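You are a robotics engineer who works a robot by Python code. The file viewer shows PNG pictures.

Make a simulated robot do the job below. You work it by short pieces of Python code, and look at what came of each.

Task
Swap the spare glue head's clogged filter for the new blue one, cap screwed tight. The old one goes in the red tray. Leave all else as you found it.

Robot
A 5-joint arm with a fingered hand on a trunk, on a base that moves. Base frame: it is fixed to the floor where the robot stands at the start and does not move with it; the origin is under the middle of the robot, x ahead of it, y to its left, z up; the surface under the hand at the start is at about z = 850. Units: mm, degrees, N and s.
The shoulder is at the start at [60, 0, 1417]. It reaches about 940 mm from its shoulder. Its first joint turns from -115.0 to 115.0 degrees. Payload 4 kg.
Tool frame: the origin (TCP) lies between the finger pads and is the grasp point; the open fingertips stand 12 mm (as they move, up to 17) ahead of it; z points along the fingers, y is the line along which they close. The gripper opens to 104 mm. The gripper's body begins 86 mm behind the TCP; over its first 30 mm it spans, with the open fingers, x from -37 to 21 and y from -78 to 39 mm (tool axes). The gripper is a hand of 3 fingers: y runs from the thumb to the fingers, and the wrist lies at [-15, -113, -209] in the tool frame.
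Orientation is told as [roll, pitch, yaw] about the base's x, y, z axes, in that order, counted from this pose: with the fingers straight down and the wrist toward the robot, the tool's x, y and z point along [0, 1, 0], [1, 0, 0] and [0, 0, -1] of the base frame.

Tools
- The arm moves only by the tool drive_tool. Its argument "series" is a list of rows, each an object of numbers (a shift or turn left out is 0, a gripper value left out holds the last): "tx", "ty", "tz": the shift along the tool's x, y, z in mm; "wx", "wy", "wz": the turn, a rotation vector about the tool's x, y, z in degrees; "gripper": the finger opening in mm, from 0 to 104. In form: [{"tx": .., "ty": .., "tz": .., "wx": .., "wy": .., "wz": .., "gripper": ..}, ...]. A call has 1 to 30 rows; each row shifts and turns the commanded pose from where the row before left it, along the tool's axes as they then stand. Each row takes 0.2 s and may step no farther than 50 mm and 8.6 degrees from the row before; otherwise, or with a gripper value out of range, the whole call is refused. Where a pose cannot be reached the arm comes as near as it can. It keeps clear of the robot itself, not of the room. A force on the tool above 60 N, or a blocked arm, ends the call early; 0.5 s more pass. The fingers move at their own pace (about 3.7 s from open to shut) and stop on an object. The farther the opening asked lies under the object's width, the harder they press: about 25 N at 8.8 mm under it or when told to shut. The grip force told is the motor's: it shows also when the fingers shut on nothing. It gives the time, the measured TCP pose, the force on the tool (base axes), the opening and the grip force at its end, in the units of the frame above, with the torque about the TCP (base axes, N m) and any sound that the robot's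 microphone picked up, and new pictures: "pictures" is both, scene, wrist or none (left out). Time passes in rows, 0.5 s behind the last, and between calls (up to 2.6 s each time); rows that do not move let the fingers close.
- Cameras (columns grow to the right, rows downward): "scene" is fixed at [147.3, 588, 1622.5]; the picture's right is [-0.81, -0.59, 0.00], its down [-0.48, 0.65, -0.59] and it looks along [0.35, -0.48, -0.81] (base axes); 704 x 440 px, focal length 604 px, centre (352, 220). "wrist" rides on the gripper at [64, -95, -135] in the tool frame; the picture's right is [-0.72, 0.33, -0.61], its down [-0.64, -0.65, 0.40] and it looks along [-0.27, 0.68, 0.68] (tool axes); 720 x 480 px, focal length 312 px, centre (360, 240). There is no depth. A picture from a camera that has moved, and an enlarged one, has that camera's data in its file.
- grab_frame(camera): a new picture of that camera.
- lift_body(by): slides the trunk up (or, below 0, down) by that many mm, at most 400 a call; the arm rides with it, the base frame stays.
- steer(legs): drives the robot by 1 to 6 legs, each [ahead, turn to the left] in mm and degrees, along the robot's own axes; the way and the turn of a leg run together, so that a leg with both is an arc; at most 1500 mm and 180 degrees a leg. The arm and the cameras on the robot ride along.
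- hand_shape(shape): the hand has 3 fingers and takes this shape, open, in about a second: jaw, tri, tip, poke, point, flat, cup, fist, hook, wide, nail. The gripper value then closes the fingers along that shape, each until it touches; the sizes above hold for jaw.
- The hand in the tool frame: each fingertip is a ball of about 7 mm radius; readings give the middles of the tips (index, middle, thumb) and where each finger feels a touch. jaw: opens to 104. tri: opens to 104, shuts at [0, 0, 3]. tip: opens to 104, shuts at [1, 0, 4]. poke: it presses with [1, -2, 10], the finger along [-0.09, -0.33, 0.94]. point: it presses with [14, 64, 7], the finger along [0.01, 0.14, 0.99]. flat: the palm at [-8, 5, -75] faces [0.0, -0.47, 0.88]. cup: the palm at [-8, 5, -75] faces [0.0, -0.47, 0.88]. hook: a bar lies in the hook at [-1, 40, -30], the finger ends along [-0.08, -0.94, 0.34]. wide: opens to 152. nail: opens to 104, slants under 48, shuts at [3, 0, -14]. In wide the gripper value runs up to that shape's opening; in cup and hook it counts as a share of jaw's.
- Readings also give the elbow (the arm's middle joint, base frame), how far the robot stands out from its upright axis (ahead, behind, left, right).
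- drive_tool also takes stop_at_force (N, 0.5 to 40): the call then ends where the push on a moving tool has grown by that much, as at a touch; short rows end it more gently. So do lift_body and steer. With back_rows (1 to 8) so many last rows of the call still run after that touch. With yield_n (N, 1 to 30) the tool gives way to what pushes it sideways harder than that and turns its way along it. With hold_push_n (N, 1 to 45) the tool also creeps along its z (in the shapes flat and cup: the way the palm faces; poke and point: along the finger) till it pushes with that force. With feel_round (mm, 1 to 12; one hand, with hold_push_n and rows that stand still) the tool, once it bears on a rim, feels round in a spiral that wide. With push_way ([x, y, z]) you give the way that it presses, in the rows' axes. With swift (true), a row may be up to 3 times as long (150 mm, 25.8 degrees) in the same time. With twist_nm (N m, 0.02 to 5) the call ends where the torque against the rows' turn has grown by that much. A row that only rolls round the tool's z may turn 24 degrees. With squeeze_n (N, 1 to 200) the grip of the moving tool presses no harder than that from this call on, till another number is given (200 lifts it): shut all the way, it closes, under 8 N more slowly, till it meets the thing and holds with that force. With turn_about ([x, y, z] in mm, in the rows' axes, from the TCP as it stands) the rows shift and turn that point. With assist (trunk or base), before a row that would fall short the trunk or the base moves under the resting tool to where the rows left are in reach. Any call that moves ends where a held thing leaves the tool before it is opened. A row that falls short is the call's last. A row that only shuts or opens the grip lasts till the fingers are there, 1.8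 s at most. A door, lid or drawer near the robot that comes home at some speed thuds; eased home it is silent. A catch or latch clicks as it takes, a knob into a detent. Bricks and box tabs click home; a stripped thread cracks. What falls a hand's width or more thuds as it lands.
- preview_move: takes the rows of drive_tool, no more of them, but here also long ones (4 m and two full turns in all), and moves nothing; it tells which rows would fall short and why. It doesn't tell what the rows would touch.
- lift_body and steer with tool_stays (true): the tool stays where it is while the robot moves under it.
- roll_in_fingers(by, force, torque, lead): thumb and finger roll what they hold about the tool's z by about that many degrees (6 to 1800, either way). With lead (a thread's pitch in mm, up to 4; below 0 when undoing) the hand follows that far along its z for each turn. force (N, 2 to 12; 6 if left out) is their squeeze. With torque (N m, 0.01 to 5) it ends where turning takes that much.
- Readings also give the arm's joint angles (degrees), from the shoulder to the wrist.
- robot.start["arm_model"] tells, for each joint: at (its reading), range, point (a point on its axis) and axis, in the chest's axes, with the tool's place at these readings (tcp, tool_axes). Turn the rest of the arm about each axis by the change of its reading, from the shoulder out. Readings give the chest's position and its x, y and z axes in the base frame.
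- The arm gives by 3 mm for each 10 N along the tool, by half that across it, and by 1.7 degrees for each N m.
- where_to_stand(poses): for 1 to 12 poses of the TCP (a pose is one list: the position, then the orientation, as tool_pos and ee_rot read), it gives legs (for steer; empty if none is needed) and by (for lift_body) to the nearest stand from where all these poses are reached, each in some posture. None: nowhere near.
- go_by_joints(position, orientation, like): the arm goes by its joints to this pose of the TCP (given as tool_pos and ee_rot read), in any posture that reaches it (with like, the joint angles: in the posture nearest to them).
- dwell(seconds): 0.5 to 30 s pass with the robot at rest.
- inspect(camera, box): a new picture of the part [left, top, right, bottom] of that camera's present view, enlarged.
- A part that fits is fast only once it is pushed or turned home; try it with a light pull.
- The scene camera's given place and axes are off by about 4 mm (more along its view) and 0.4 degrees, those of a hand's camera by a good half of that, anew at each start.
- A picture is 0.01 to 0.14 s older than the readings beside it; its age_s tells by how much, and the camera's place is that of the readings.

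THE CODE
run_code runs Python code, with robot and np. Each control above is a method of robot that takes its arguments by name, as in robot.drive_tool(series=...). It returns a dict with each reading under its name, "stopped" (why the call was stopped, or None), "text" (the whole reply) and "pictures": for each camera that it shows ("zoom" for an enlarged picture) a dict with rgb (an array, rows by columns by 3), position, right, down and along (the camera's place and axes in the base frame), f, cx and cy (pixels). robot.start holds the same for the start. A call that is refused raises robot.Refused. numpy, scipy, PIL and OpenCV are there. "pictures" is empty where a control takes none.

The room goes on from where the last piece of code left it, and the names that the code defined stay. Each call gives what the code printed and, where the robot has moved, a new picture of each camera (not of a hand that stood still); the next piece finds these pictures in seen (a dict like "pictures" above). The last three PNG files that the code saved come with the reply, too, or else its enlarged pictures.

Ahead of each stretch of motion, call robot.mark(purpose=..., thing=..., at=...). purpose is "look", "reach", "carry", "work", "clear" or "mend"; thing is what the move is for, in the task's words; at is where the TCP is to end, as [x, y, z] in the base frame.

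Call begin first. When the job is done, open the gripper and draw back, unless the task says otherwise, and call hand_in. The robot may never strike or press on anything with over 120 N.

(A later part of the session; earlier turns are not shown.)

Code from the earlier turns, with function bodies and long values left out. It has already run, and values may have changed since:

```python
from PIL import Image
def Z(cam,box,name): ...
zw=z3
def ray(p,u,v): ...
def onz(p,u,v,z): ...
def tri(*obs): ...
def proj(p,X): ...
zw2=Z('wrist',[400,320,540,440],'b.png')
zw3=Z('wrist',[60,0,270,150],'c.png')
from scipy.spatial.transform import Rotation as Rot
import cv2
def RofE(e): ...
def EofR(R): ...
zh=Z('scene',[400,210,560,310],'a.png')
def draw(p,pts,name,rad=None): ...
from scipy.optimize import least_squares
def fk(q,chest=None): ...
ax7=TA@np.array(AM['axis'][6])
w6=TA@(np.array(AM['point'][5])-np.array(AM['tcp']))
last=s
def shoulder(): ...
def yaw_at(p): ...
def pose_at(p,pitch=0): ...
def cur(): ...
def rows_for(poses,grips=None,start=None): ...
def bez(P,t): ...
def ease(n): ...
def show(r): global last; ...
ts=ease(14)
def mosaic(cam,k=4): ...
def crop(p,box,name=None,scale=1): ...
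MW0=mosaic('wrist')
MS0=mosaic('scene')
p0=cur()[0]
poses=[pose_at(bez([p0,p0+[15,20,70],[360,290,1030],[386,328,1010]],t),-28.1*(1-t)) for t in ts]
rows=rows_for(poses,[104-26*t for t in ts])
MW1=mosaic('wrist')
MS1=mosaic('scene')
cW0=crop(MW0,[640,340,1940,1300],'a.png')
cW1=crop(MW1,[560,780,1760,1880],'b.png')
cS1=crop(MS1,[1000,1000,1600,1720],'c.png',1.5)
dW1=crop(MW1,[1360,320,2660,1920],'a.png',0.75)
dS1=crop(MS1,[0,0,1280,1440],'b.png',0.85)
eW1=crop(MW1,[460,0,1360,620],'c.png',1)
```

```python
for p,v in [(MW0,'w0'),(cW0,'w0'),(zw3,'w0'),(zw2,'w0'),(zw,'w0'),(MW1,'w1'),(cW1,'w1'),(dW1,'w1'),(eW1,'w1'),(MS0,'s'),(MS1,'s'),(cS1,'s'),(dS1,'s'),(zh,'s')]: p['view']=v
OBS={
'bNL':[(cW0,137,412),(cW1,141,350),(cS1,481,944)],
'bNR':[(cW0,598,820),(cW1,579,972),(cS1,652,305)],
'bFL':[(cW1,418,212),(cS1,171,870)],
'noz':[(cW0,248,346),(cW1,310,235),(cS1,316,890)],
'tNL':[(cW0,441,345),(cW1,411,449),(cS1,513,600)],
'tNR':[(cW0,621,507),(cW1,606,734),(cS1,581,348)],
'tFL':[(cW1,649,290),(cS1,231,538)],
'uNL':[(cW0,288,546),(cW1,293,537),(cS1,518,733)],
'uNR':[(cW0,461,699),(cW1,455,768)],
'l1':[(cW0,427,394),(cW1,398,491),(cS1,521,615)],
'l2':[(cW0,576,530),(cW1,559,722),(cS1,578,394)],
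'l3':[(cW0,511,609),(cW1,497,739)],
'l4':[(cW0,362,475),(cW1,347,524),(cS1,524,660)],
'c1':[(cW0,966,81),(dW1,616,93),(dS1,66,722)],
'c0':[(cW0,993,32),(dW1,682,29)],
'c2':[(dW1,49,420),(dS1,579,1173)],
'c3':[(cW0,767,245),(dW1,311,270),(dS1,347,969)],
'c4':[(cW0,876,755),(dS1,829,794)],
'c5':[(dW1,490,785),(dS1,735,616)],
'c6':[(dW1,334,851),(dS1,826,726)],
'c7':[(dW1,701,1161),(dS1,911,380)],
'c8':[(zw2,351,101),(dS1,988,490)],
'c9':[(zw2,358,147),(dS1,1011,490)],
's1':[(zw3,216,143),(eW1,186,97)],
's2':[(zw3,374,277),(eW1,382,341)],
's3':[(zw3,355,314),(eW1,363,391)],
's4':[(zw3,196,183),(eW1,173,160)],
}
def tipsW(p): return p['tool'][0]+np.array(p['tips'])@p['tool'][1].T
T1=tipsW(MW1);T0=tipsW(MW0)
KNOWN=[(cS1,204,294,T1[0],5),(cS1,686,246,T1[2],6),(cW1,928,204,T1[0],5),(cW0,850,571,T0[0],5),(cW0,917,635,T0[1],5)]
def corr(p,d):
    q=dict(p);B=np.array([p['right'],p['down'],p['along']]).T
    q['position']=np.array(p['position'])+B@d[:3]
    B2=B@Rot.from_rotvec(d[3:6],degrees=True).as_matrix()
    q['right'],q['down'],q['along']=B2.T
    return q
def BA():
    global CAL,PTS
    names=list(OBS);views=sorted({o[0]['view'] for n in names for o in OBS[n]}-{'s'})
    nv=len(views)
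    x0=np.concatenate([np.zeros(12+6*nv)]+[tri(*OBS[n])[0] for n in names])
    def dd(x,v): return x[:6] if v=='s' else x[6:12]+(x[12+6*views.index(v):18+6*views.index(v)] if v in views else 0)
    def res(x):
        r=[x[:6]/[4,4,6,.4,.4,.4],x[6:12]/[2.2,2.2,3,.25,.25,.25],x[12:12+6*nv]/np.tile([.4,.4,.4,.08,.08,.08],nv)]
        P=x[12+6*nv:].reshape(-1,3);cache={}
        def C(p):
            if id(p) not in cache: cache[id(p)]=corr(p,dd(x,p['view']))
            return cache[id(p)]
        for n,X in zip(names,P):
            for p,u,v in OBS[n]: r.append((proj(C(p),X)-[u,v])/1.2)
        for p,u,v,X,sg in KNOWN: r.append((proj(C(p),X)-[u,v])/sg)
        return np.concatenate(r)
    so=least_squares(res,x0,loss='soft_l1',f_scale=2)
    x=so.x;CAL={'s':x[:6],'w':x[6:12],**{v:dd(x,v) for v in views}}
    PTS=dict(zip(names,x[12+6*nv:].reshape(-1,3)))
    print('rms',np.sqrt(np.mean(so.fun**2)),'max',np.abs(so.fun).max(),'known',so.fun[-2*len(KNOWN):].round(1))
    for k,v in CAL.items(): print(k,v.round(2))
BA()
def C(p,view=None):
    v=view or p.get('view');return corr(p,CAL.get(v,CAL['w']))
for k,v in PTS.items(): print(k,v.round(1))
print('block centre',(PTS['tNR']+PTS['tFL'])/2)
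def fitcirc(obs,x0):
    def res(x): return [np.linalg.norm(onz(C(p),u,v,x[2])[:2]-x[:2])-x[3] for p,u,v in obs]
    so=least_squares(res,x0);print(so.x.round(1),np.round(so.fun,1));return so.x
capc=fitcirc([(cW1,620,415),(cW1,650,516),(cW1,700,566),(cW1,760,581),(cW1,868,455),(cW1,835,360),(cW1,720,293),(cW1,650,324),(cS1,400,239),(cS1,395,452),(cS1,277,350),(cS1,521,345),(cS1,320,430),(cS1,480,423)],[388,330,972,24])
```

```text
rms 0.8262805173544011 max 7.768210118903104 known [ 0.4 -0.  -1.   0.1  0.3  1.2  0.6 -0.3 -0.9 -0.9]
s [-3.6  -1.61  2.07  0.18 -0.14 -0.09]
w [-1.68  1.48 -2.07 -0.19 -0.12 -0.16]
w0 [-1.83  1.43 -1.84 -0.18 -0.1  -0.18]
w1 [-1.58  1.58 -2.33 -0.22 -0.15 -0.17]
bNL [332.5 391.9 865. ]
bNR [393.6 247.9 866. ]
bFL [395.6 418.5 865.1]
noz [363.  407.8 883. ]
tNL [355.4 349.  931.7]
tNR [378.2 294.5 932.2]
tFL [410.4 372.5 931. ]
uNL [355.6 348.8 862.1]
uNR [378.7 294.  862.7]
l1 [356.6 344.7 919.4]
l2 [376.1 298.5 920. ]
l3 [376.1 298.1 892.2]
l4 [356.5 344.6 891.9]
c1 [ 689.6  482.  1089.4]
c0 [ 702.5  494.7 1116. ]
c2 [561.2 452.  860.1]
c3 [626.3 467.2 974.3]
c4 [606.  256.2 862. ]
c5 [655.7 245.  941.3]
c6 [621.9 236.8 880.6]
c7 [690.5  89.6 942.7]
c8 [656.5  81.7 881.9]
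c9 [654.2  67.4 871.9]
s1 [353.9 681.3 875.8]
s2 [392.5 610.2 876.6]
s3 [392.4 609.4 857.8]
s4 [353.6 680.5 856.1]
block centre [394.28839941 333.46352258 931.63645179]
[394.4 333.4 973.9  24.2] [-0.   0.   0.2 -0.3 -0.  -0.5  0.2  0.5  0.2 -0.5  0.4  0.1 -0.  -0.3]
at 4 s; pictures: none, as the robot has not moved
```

```python
HC=np.array([394.3,333.4])
def path(ctrl,n,g=None,pitch=(0,0)):
    p0=cur()[0];ts=ease(n)
    poses=[pose_at(bez([p0]+list(ctrl),t),pitch[0]+(pitch[1]-pitch[0])*t) for t in ts]
    return rows_for(poses,None if g is None else [g[0]+(g[1]-g[0])*t for t in ts])
robot.mark(purpose='reach',thing='cap of the spare glue head',at=[*HC,965])
r=show(robot.drive_tool(series=path([[*HC,995],[*HC,965]],7,g=(78,60))))
MW2=mosaic('wrist');MS2=mosaic('scene');MW2['view']='w2';MS2['view']='s'
cW2=crop(MW2,[800,700,1800,1700],'a.png')
cS2=crop(MS2,[1000,1000,1600,1720],'b.png',1.5)
```

```text
{'stopped': None, 'clock': 5.8, 'tool_pos': [393.2, 333.6, 966.8], 'ee_rot': [0.1, 0.3, 43.1], 'contact_force': [-0.1, 0.7, 0.7], 'wrist_torque': [0.01, -0.04, 0.02], 'width': 60.7, 'grip_force': 0.0, 'shape': 'tip', 'fingertips': [[-0.1, 37.0, 4.6], [-9.7, -4.4, -47.3], [0.2, -38.0, 2.8]], 'joint angles': [-43.2, 64.2, 0.0, 115.8, 0.0, -36.7, 0.2], "joints allow a turn about the tool's z of": [0.0, 0.0], 'robot x, y, heading': [-0.3, 0.5, 0.0], 'chest position': [-1.1, 0.8, 1418.2]}
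at 6 s; pictures: scene, wrist, a.png, b.png
```

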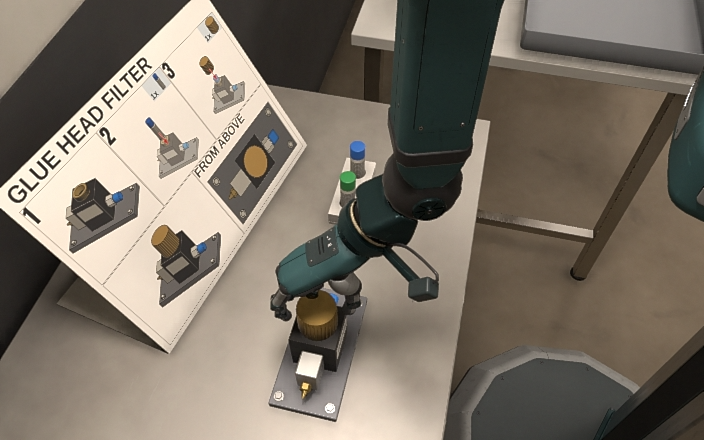

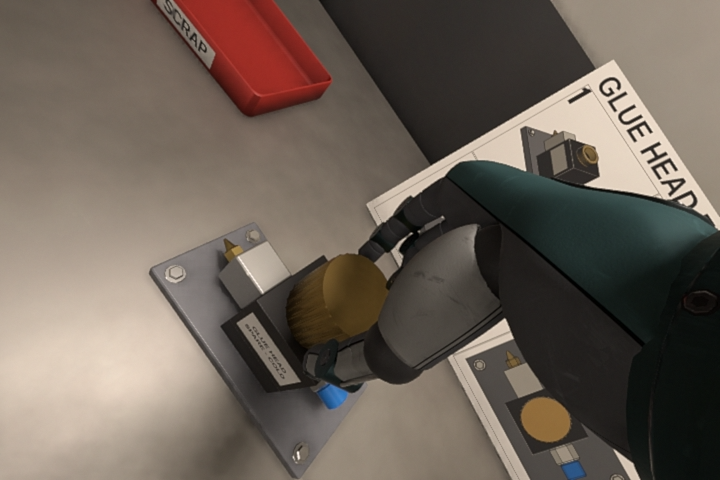

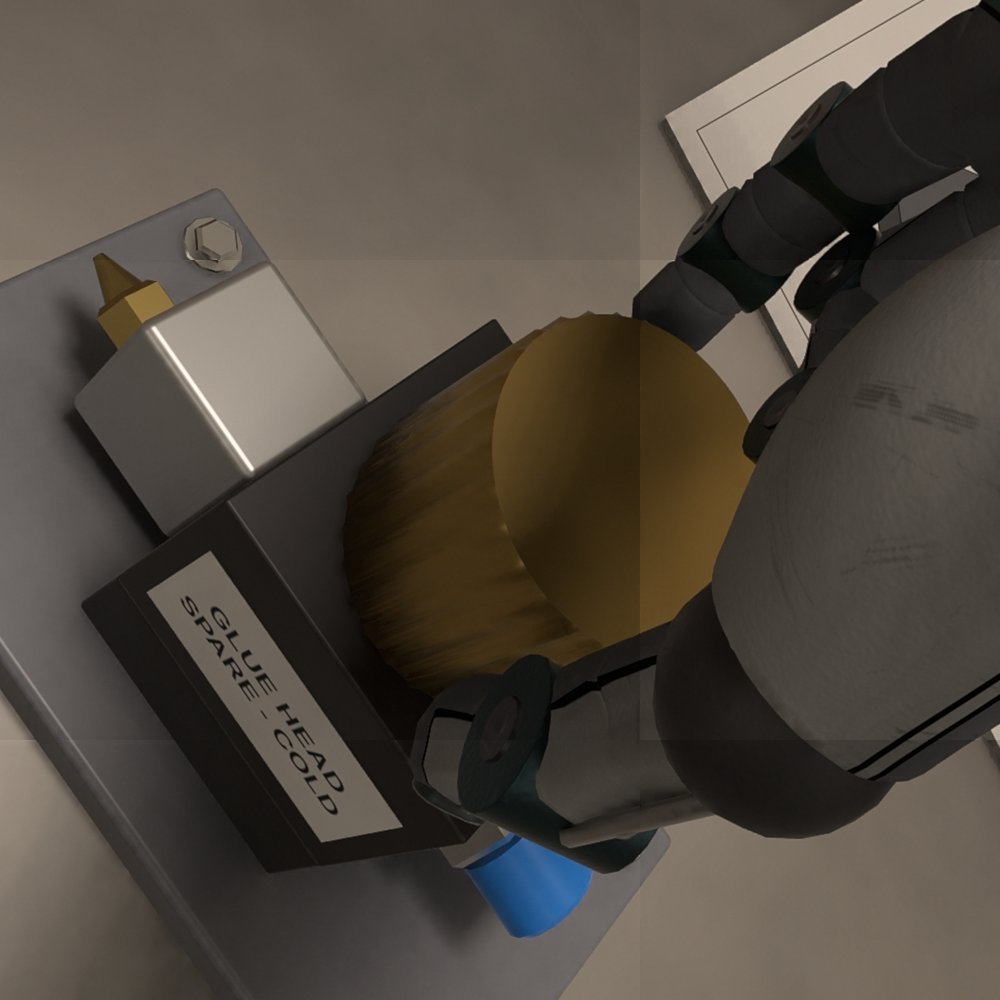

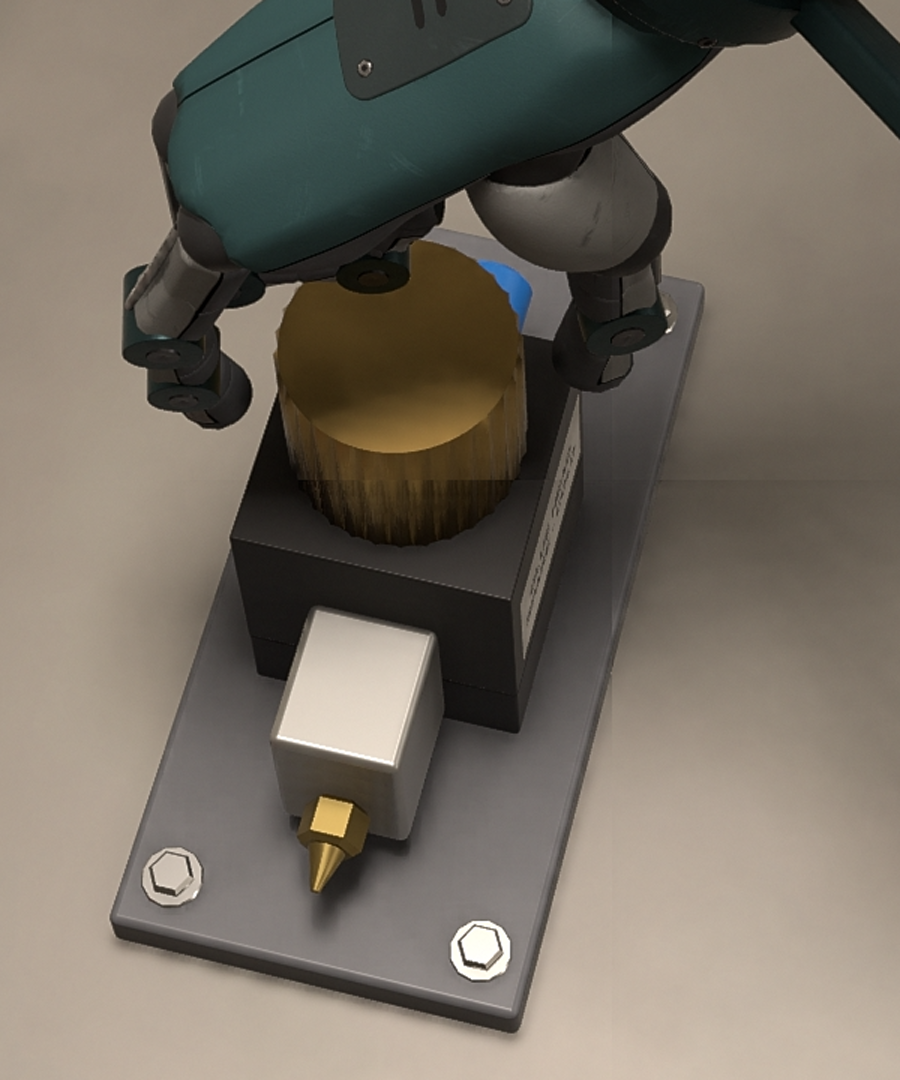

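```python
for n,uv in {'bFL':(217,238),'noz':(100,257),'tNL':(229,500),'tFL':(495,319),'uNL':(81,605),'uNR':(268,873),'l1':(211,551),'l2':(401,827),'l3':(323,842),'l4':(147,592),'c2':(696,130)}.items():
    print(n,(proj(C(cW2),PTS[n])-uv).round(1),end=' ');OBS[n].append((cW2,*uv))
robot.mark(purpose='work',thing='cap of the spare glue head',at=[*HC,968])
r=show(robot.roll_in_fingers(by=-120,force=12,lead=-3))
print(r['text'])
MW3=mosaic('wrist');MS3=mosaic('scene');MS3['view']='s'
cW3=crop(MW3,[800,700,1800,1700],'a.png')
cS3=crop(MS3,[1000,1000,1600,1720],'b.png',1.5)
```

```text
bFL [13.4 -2.5] noz [11.9 -3.6] tNL [14.6 -3.7] tFL [13.2 -2.4] uNL [12.2 -4.4] uNR [13.1 -2.5] l1 [14.1 -5.8] l2 [16.  -5.7] l3 [12.2 -3. ] l4 [13.2 -5.9] c2 [7.8 0.4] {'stopped': 'the wrist has no room to roll', 'clock': 8.1, 'tool_pos': [393.3, 333.5, 966.5], 'ee_rot': [0.1, 0.3, 43.1], 'contact_force': [0.4, 0.9, -0.3], 'mean force': [-0.04, 0.0, 0.1], 'wrist_torque': [-0.03, -0.01, 0.01], 'width': 44.3, 'grip_force': 12.1, 'shape': 'tip', 'fingertips': [[0.1, 29.3, 2.1], [-8.5, -3.7, -56.8], [-0.2, -29.3, 2.7]], 'touch': [[0.2, 24.2, 3.6], None, [0.2, -22.5, 3.3]], 'joint angles': [-43.2, 64.3, 0.0, 115.8, 0.0, -36.8, 0.2], 'robot x, y, heading': [-0.3, 0.5, 0.0], 'chest position': [-1.1, 0.9, 1418.2], 'fingers rolled': 0.0, 'strokes': 0}
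clock: 8.1
tool_pos: [393.3, 333.5, 966.5]
ee_rot: [0.1, 0.3, 43.1]
contact_force: [0.4, 0.9, -0.3]
mean force: [-0.04, 0.0, 0.1]
wrist_torque: [-0.03, -0.01, 0.01]
width: 44.3
grip_force: 12.1
shape: tip
fingertips: [[0.1, 29.3, 2.1], [-8.5, -3.7, -56.8], [-0.2, -29.3, 2.7]]
touch: [[0.2, 24.2, 3.6], -, [0.2, -22.5, 3.3]]
joint angles: [-43.2, 64.3, 0.0, 115.8, 0.0, -36.8, 0.2]
elbow: [293.8, 219.8, 1529.3]
trunk travel left (down, up): [-930.0, 60.0]
robot x, y, heading: [-0.3, 0.5, 0.0]
stands out: [439.0, 286.0, 378.0, 326.0]
chest position: [-1.1, 0.9, 1418.2]
chest axes: [[1.0, 0.0, -0.0001], [0.0, 1.0, -0.0003], [0.0001, 0.0003, 1.0]]
fingers rolled: 0.0
strokes: 0
stopped: the wrist has no room to roll
at 8 s; pictures: scene, wrist, a.png, b.png
```

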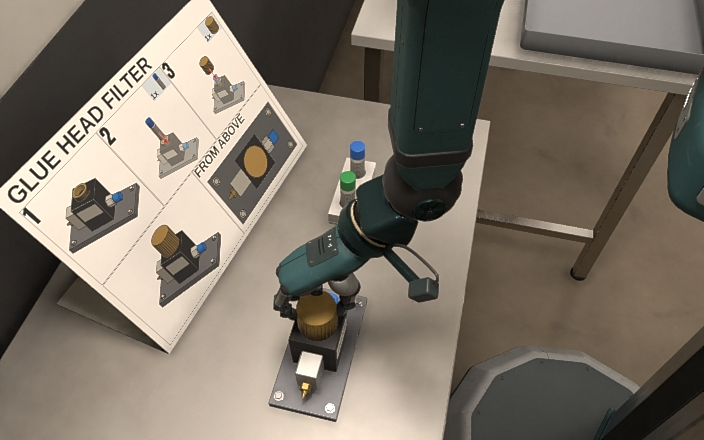

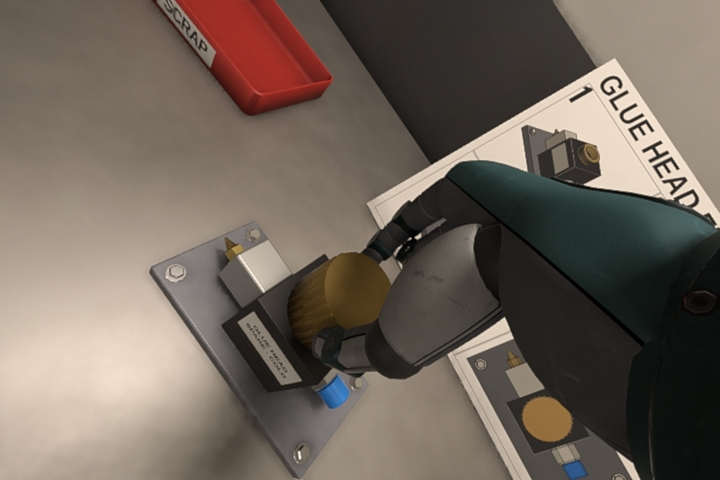

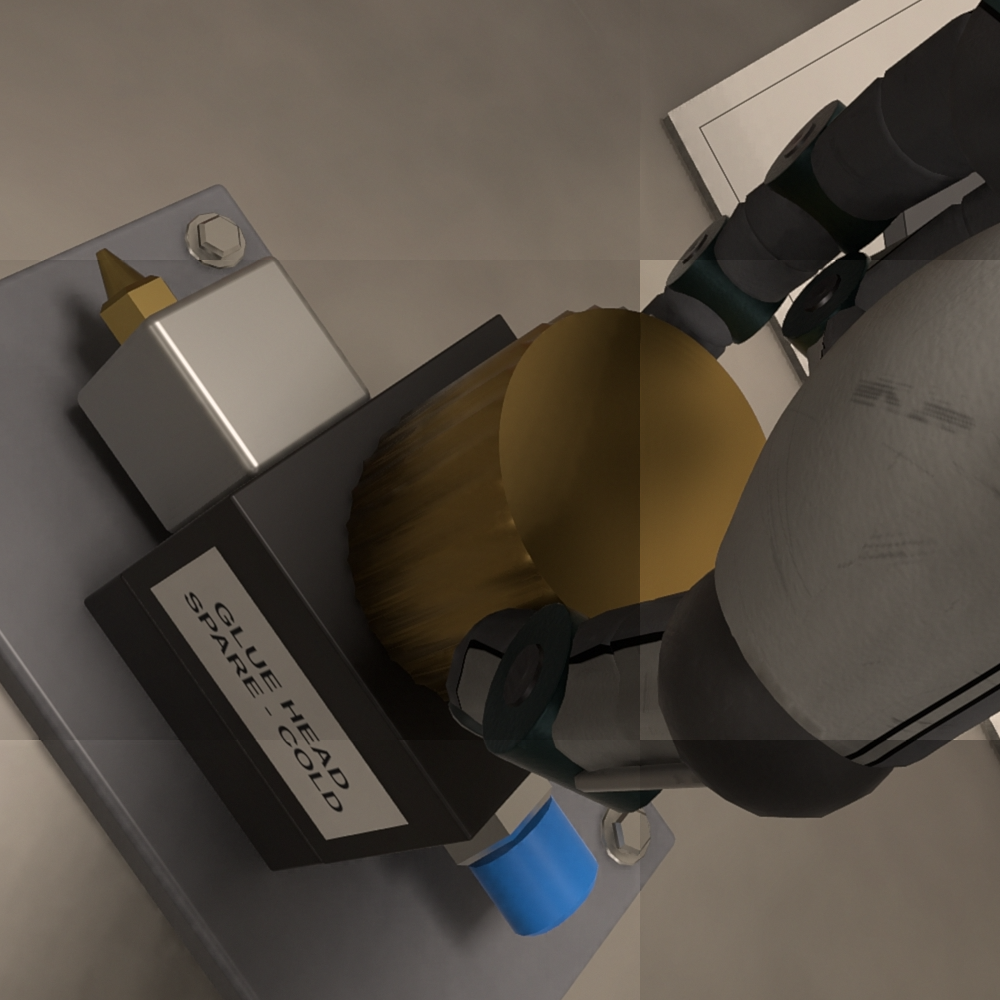

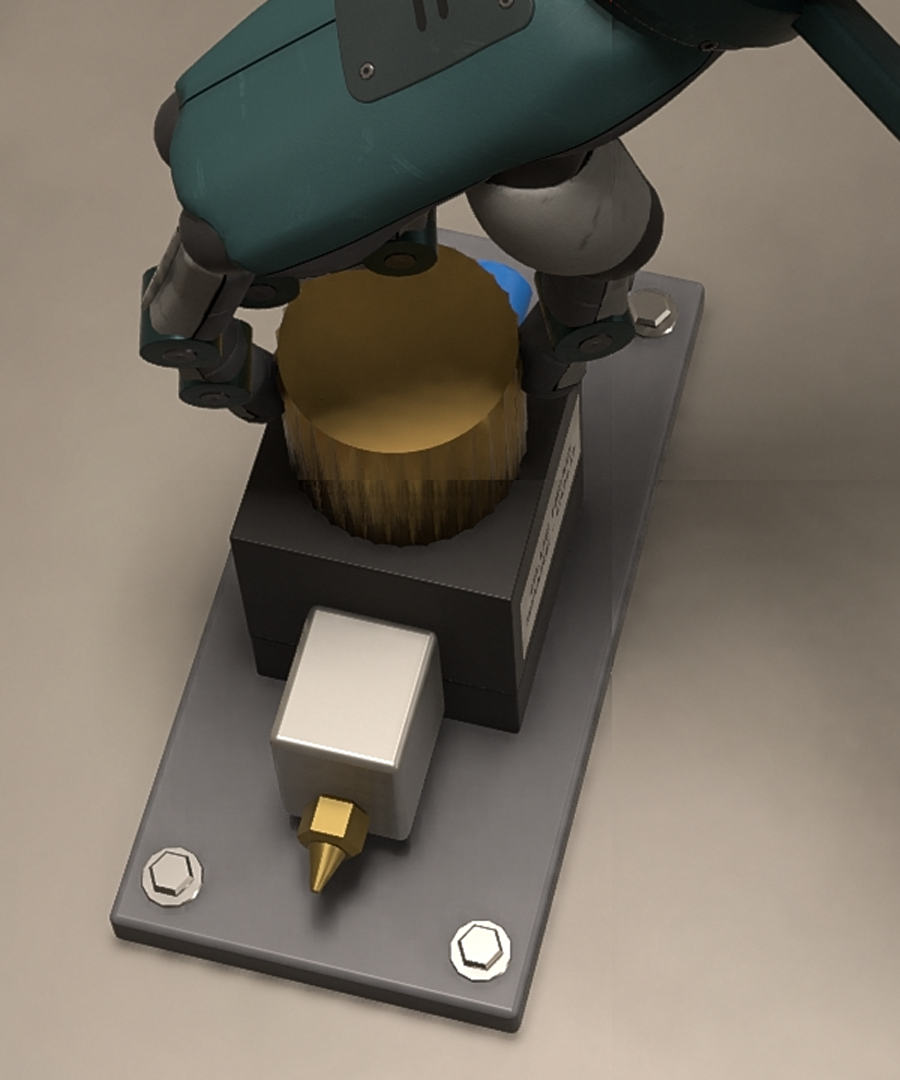

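```python
from scipy.optimize import brentq
print('fk',fk(last['joint angles'],last)[0].round(1),EofR(fk(last['joint angles'],last)[1]).round(2))
PZ=np.array([0,0,3.])
def twist_pose(c,phi):
    # pinch centre at c, pinch line level, hand leaned by phi about it; returns pose and pinch-line yaw
    def mk(yaw):
        R=RofE([phi,0,yaw]);return np.array(c)-R@PZ,R
    def f(yaw):
        p,R=mk(yaw);w=p+R@w6-shoulder();a=R@ax7
        return w[0]*a[1]-w[1]*a[0]
    y0=yaw_at(c);yaw=brentq(f,y0-80,y0+80)
    return mk(yaw),yaw
c=cur()[0]+cur()[1]@PZ
for phi in [-45,-40,-30,-20,-10,0,10,20,30,40,45]:
    (p,R),yaw=twist_pose(c,phi);print(phi,round(yaw,1),'cam z',(p+R@[64,-95,-135]).round())
poses=[twist_pose(c,-35*t)[0] for t in ease(10)]
print(robot.preview_move(series=rows_for(poses))['text'])
poses=[twist_pose(c,35*t)[0] for t in ease(10)]
print(robot.preview_move(series=rows_for(poses))['text'])
```

```text
fk [391.8 334.2 967.2] [ 0.12  0.32 43.05]
-45 91.0 cam z [ 252.  236. 1016.]
-40 87.9 cam z [ 252.  244. 1028.]
-30 80.2 cam z [ 255.  261. 1051.]
-20 70.0 cam z [ 260.  281. 1071.]
-10 57.3 cam z [ 269.  300. 1088.]
0 43.0 cam z [ 280.  315. 1102.]
10 28.9 cam z [ 291.  322. 1111.]
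20 16.5 cam z [ 299.  319. 1115.]
30 6.8 cam z [ 301.  309. 1115.]
40 -0.3 cam z [ 298.  294. 1110.]
45 -3.1 cam z [ 296.  286. 1106.]
every row is in reach
fingertips at the last pose, as now bent (base frame): [[396.0, 362.0, 964.0], [366.0, 333.0, 1018.0], [391.0, 305.0, 964.0]]
every row is in reach
fingertips at the last pose, as now bent (base frame): [[422.0, 335.0, 964.0], [392.0, 292.0, 1008.0], [365.0, 332.0, 964.0]]
at 8 s; pictures: scene, wrist
```

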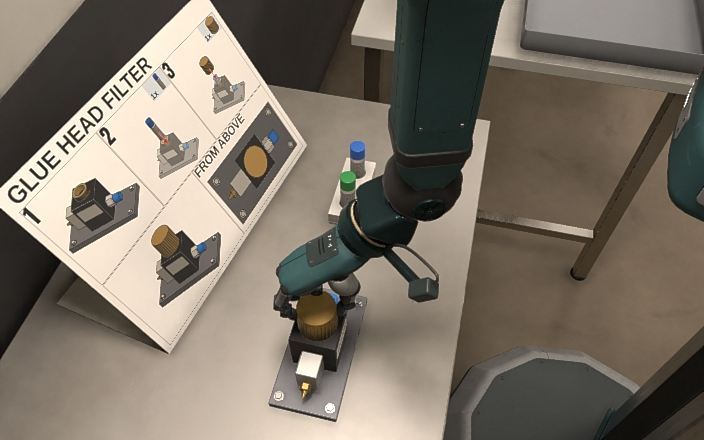

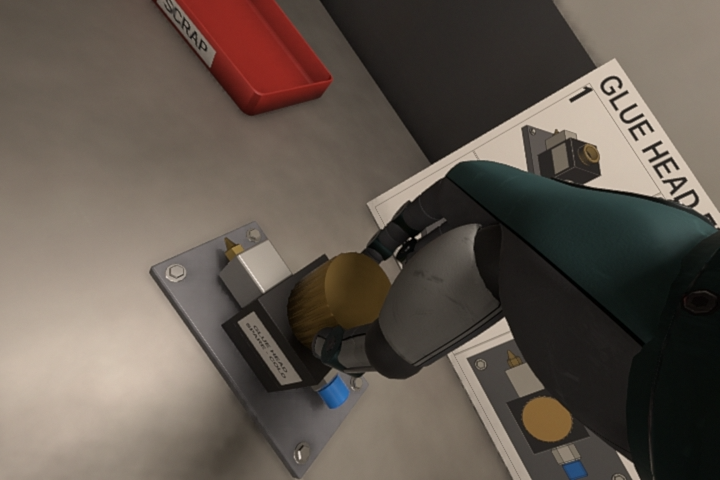

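```python
cmd=(np.array([393.7,333.5,966.4]),RofE([0.05,0.25,43.05]))
CC=cmd[0]+cmd[1]@PZ
def brief(r):
    global last
    last=r
    print({k:r[k] for k in r if k not in('pictures','text','stands out','chest axes','elbow','trunk travel left (down, up)','robot x, y, heading','shape',"joints allow a turn about the tool's z of")})
    return r
def go(poses,grips=None,**kw):
    global cmd
    rows=rows_for(poses,grips,start=cmd)
    r=brief(robot.drive_tool(series=rows,**kw))
    cmd=poses[-1] if not r['stopped'] else cur()
    return r
def stroke(c,a,b,n,dz=0): return [twist_pose(np.array(c)+[0,0,dz*t],a+(b-a)*t)[0] for t in ease(n)]
def capzoom(name='b.png'):
    p=Z('scene',[262,272,379,345],name);p['view']='s';return p
K0=capzoom('a.png')
robot.mark(purpose='work',thing='cap of the spare glue head',at=list(cmd[0]))
ps=stroke(CC,0,-12,6)
r=go([cmd]+ps,[37]+[None]*6,twist_nm=1.5,squeeze_n=30)
K1=capzoom()
```

```text
{'stopped': None, 'clock': 10.0, 'tool_pos': [394.6, 331.9, 966.9], 'ee_rot': [-11.9, 0.0, 59.6], 'contact_force': [-2.9, 4.0, 0.3], 'wrist_torque': [-0.01, 0.07, -0.38], 'width': 41.0, 'grip_force': 12.8, 'fingertips': [[-1.4, 30.2, 4.2], [-9.8, -2.3, -57.2], [6.2, -26.4, 2.8]], 'touch': [[-0.5, 25.6, 4.3], None, [3.5, -21.7, 2.7]], 'joint angles': [-44.4, 64.3, 0.0, 116.5, 0.0, -39.3, -19.3], 'chest position': [-1.5, 1.2, 1418.2]}
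at 10 s; pictures: scene, wrist, a.png, b.png
```

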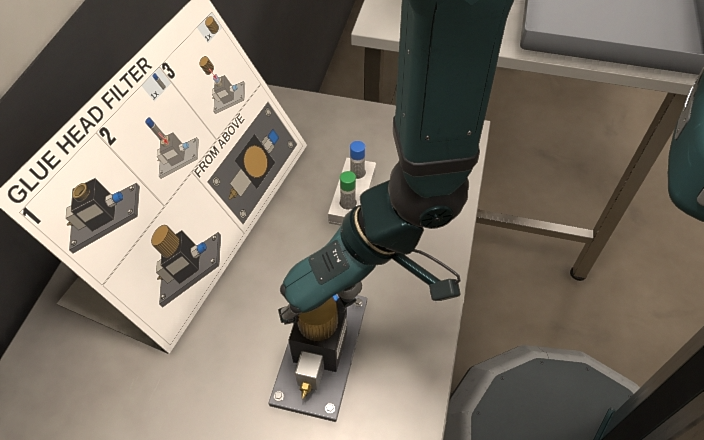

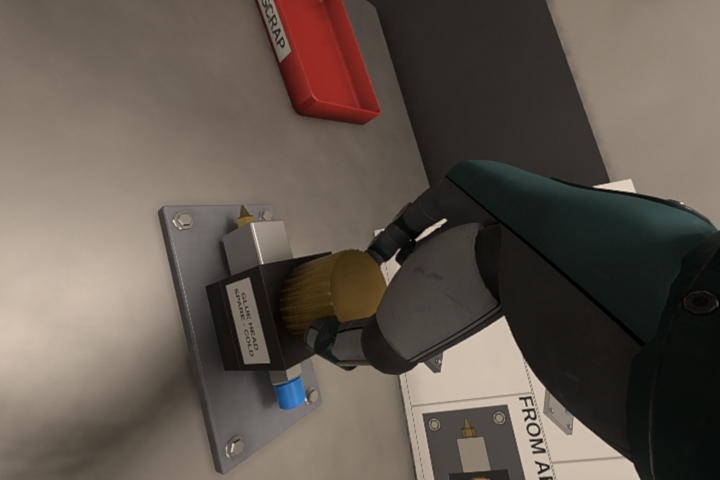

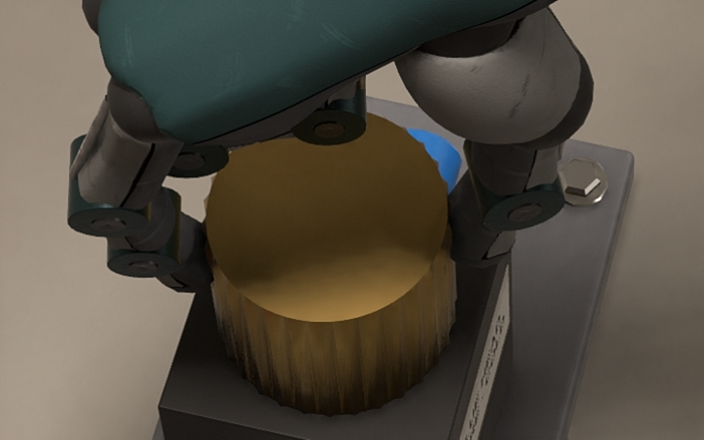

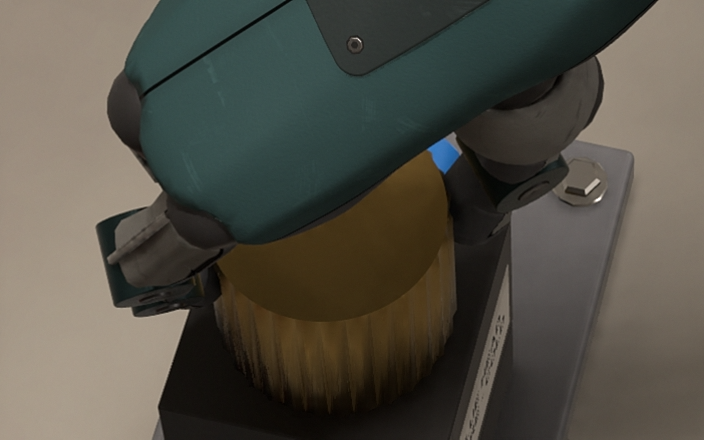

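```python
def avgzoom(cam,box,n=4):
    ims=[]
    for i in range(n):
        p=robot.inspect(camera=cam,box=box)['pictures']['zoom'];ims.append(p['rgb'].astype(float))
    p=dict(p);p['rgb']=np.mean(ims,0).round().astype(np.uint8);p['view']='s' if cam=='scene' else None
    return p
def unwrap(p,cen=None,a0=50,a1=220,z0=926,z1=984,rad=24.4,k=6):
    cen=HC if cen is None else cen
    A,Zz=np.meshgrid(np.radians(np.arange(a0,a1,1/k)),np.arange(z1,z0,-1/5))
    X=np.stack([cen[0]+rad*np.cos(A),cen[1]+rad*np.sin(A),Zz],-1)
    uv=proj(C(p),X).astype(np.float32)-.5
    im=cv2.remap(p['rgb'],uv[...,0],uv[...,1],cv2.INTER_CUBIC)
    return (255*np.clip(im/170.,0,1)**.6).astype(np.uint8)
Image.fromarray(np.vstack([unwrap(K0),unwrap(K1)])).save('a.png')
```

```text
at 10 s; pictures: a.png
```

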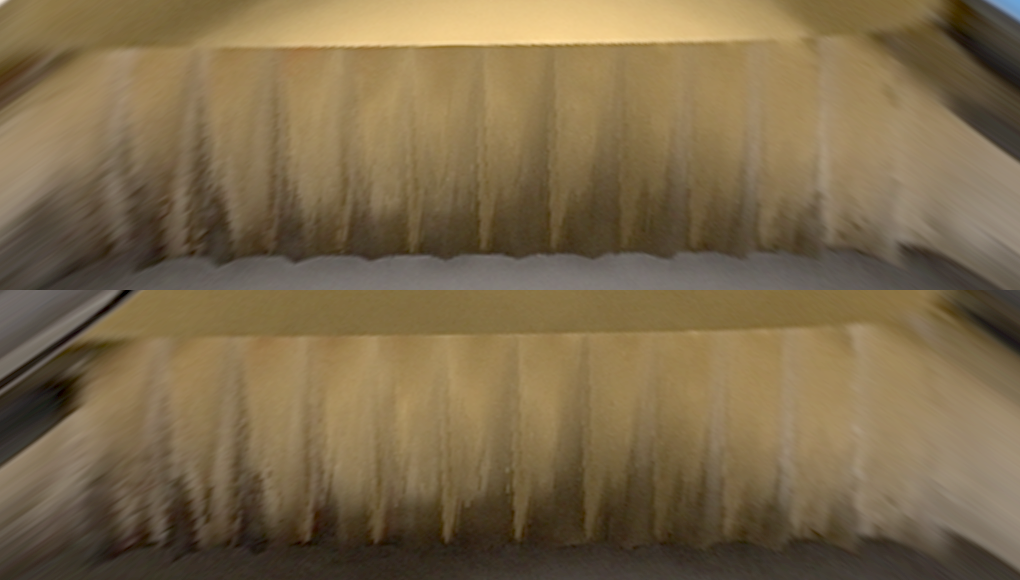

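```python
r=go(stroke(CC,-12,-35,8),twist_nm=1.0)
K2=capzoom()
Image.fromarray(np.vstack([unwrap(K1),unwrap(K2)])).save('a.png')
```

```text
{'stopped': None, 'clock': 12.1, 'tool_pos': [391.8, 333.3, 965.3], 'ee_rot': [-35.0, -0.2, 84.3], 'contact_force': [-0.1, 2.4, 1.7], 'wrist_torque': [0.15, 0.04, -0.01], 'width': 42.2, 'grip_force': 14.6, 'fingertips': [[1.8, 28.0, 4.7], [-9.8, -2.3, -57.2], [-2.1, -29.2, 3.1]], 'touch': [[2.1, 23.8, 4.4], None, [-2.2, -23.4, 2.2]], 'joint angles': [-47.1, 69.3, 0.0, 119.3, 0.0, -57.9, -49.2], 'chest position': [-1.1, 1.0, 1418.2]}
at 12 s; pictures: scene, wrist, b.png, a.png
```

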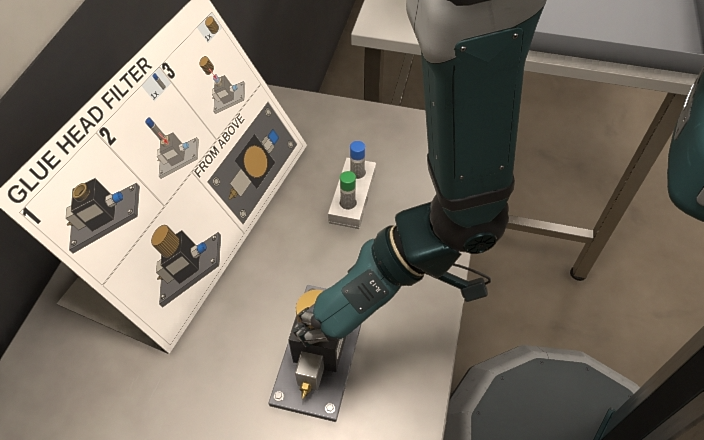

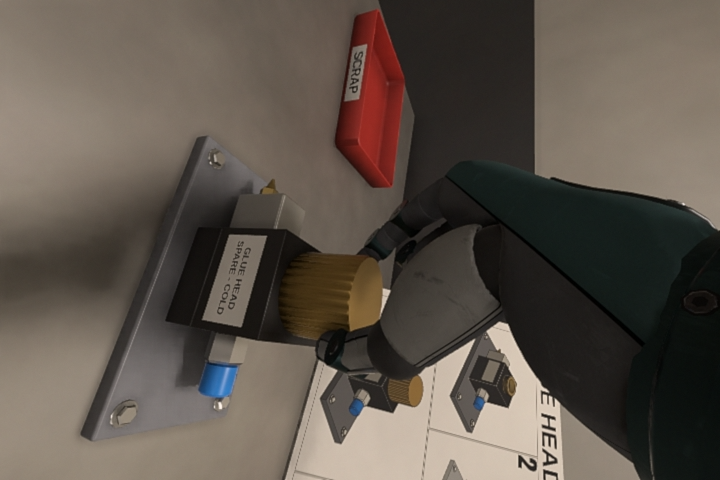

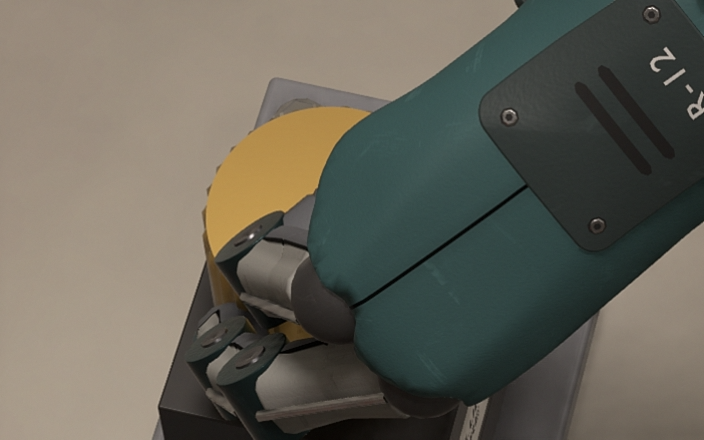

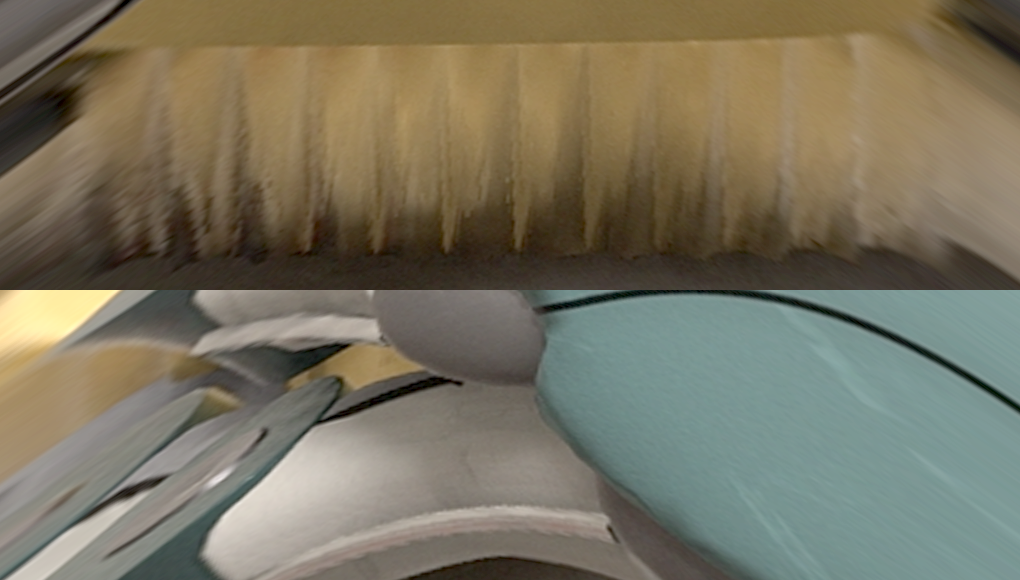

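```python
def sidezoom(name):
    p=Z('wrist',[230,215,410,355],name);return p
SZ=[sidezoom('a.png')]
def back_and_grip(c0,c1,a,b,n=12,sq=7):
    ps=[twist_pose(np.array(c0)+(np.array(c1)-c0)*t,a+(b-a)*t)[0] for t in (0.5*ease(n)+0.5*np.arange(1,n+1)/n)]
    g=[58]+[None]*(n-1)+[54,38]
    return go([cmd]+ps+[ps[-1]],g,squeeze_n=sq)
def turn(c,a,b,n,dz=0,**kw):
    ps=[twist_pose(np.array(c)+[0,0,dz*t],a+(b-a)*t)[0] for t in (0.5*ease(n)+0.5*np.arange(1,n+1)/n)]
    return go(ps,**kw)
def maxstep(a,b,n):
    ps=[twist_pose(CC,a+(b-a)*t)[0] for t in (0.5*ease(n)+0.5*np.arange(1,n+1)/n)]
    return max(np.linalg.norm([r['wx'],r['wy'],r['wz']]) for r in rows_for(ps,start=twist_pose(CC,a)[0]))
print([(n,round(maxstep(-35,35,n),1)) for n in (14,16,18,19,20)])
robot.mark(purpose='work',thing='cap of the spare glue head',at=list(cmd[0]))
r=back_and_grip(CC,CC,-35,35,19)
K3=capzoom('b.png')
Image.fromarray(np.vstack([unwrap(K0),unwrap(K3)])).save('c.png')
```

```text
[(14, np.float64(11.0)), (16, np.float64(9.6)), (18, np.float64(8.6)), (19, np.float64(8.1)), (20, np.float64(7.7))]
{'stopped': None, 'clock': 18.8, 'tool_pos': [393.3, 332.2, 967.1], 'ee_rot': [34.9, 0.1, 3.1], 'contact_force': [2.8, -0.7, 0.6], 'wrist_torque': [0.0, 0.01, -0.03], 'width': 43.9, 'grip_force': 6.9, 'fingertips': [[0.2, 30.1, 4.3], [-9.0, -4.2, -56.3], [-0.3, -30.3, 2.4]], 'touch': [[0.0, 25.1, 3.8], None, [-0.8, -24.3, 3.4]], 'joint angles': [-40.4, 72.4, 0.0, 119.4, 0.0, -60.7, 49.2], 'chest position': [-0.8, 0.7, 1418.2]}
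at 19 s; pictures: scene, wrist, a.png, b.png, c.png
```

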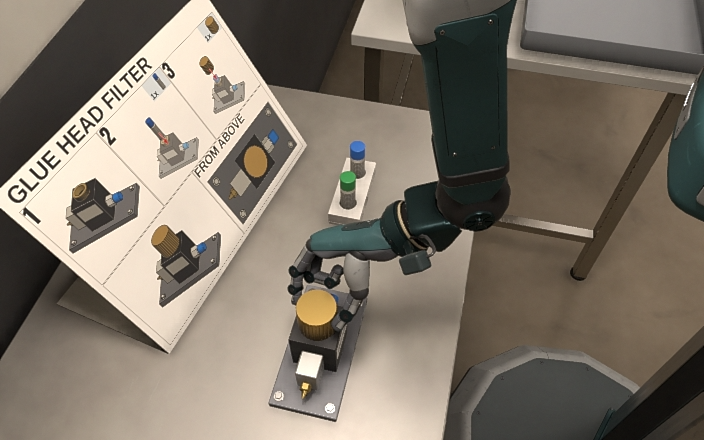

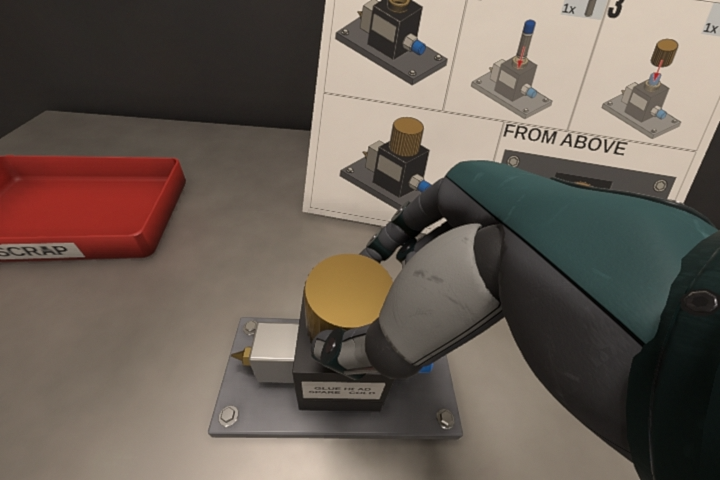

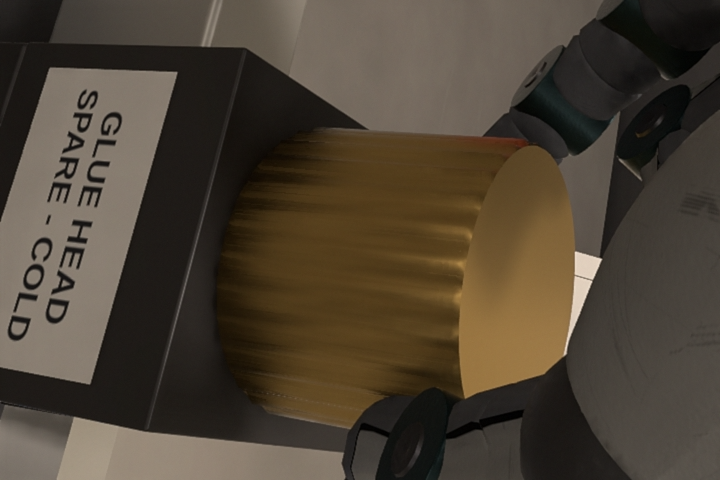

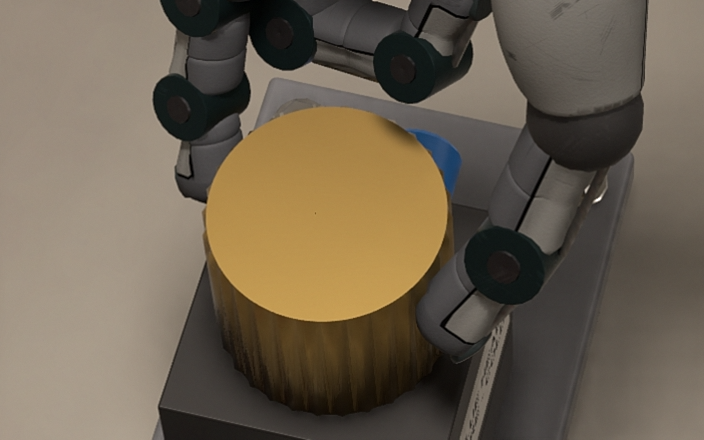

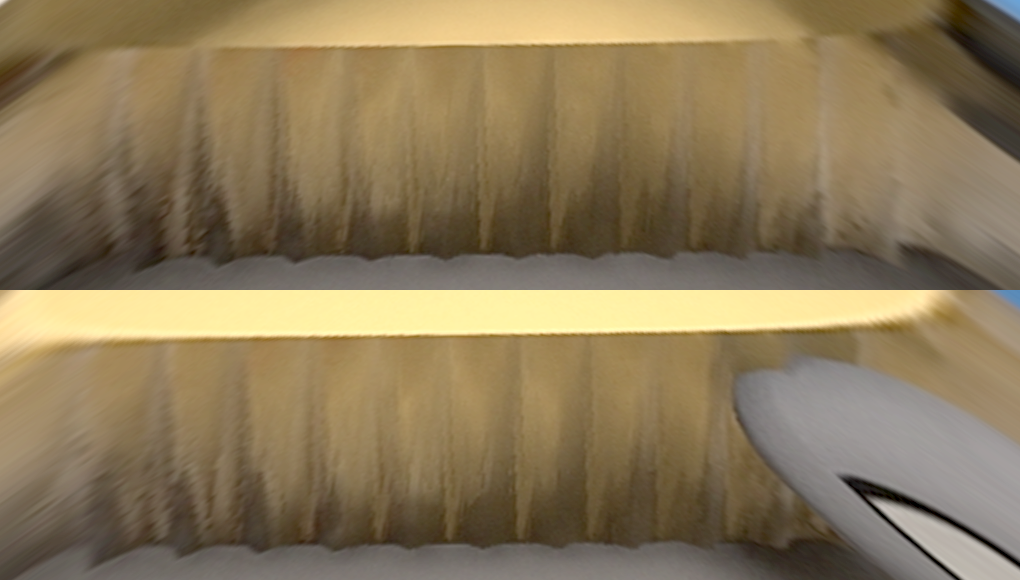

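```python
def turn(c0,c1,a,b,n,**kw):
    ps=[twist_pose(np.array(c0)+(np.array(c1)-c0)*t,a+(b-a)*t)[0] for t in (0.5*ease(n)+0.5*np.arange(1,n+1)/n)]
    return go(ps,**kw)
C1=CC+[0.5,0.4,0.8]
r=turn(CC,C1,35,-35,19);CC=C1
SZ.append(sidezoom('a.png'));K4=capzoom('b.png')
```

```text
{'stopped': None, 'clock': 22.9, 'tool_pos': [393.5, 335.1, 967.6], 'ee_rot': [-34.7, 0.0, 84.5], 'contact_force': [-1.2, 0.2, -0.4], 'wrist_torque': [0.02, 0.04, -0.07], 'width': 42.5, 'grip_force': 7.1, 'fingertips': [[-0.4, 28.1, 4.8], [-9.0, -2.5, -57.0], [-0.3, -30.3, 2.4]], 'touch': [[-0.5, 23.6, 4.2], None, [-0.3, -24.7, 2.0]], 'joint angles': [-47.2, 68.9, 0.0, 119.3, 0.0, -57.2, -49.1], 'chest position': [-1.1, 0.9, 1418.2]}
at 23 s; pictures: scene, wrist, a.png, b.png
```

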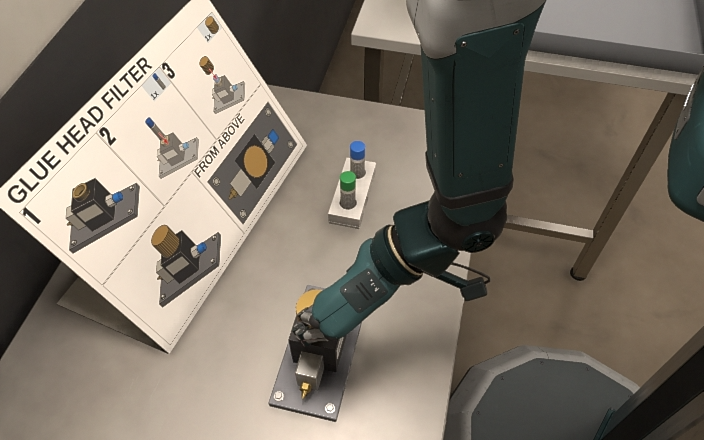

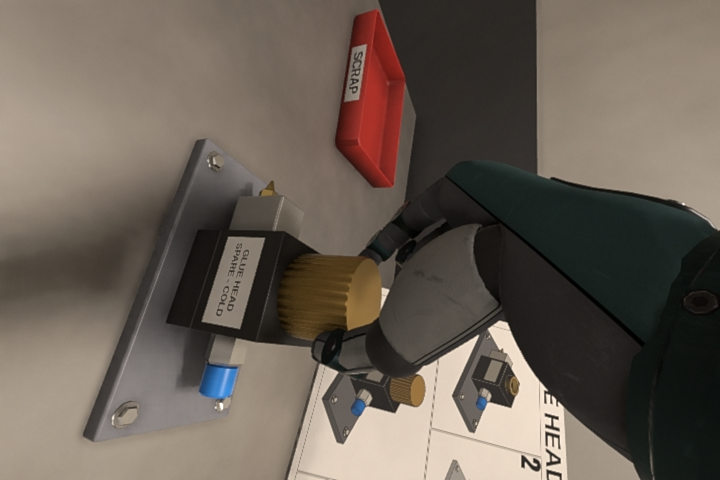

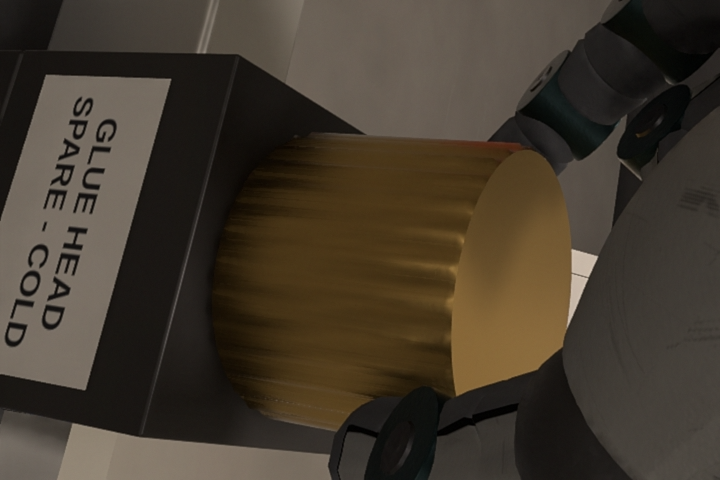

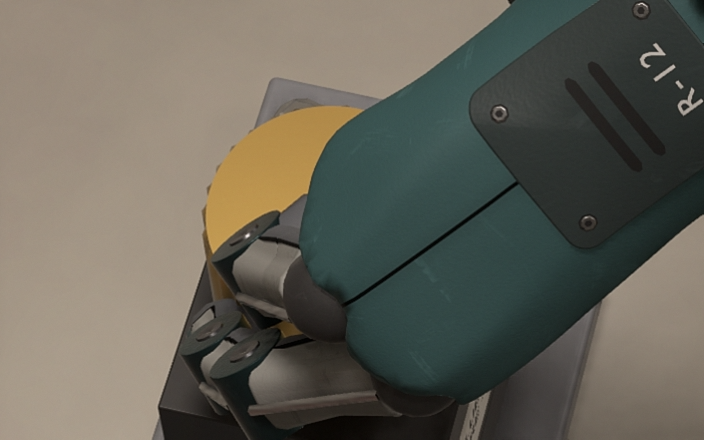

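```python
from scipy.ndimage import map_coordinates,gaussian_filter1d
def rimz(p,angs,cen=None,z0=974,rad=24.2,span=6):
    cen=HC if cen is None else cen
    q=C(p);im=p['rgb'].astype(float);g=im[...,0]-im[...,2];out=[]
    zs=np.arange(z0-span,z0+span,.05)
    for a in np.radians(angs):
        X=np.stack([np.full_like(zs,cen[0]+rad*np.cos(a)),np.full_like(zs,cen[1]+rad*np.sin(a)),zs],-1)
        uv=proj(q,X)-.5
        v=map_coordinates(g,[uv[:,1],uv[:,0]],order=3)
        d=np.abs(gaussian_filter1d(v,10,order=1));out.append(zs[np.argmax(d)])
    return np.median(out).round(2)
r=back_and_grip(CC,CC,-35,35,19)
K5=capzoom('b.png')
for n,K in dict(K0=K0,K1=K1,K2=K2,K3=K3,K4=K4,K5=K5).items(): print(n,rimz(K,np.arange(105,160,2)),rimz(K,np.arange(-60,-20,2)))
Image.fromarray(np.vstack([unwrap(K3),unwrap(K5)])).save('c.png')
```

```text
{'stopped': None, 'clock': 29.2, 'tool_pos': [394.0, 331.2, 965.9], 'ee_rot': [34.8, 0.0, 3.1], 'contact_force': [-0.1, 0.1, 0.2], 'wrist_torque': [0.0, 0.01, -0.02], 'width': 42.1, 'grip_force': 6.8, 'fingertips': [[-1.0, 29.1, 3.9], [-8.9, -4.7, -52.8], [-0.1, -29.0, 3.2]], 'touch': [[0.1, 25.0, 4.1], None, [0.4, -23.9, 2.0]], 'joint angles': [-40.4, 72.4, 0.0, 119.4, 0.0, -60.9, 49.3], 'chest position': [-1.2, 0.8, 1418.2]}
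K0 974.77 977.27
K1 974.85 975.0
K2 972.62 974.9
K3 974.95 974.9
K4 971.22 975.22
K5 975.2 975.2
at 29 s; pictures: scene, wrist, b.png, c.png
```

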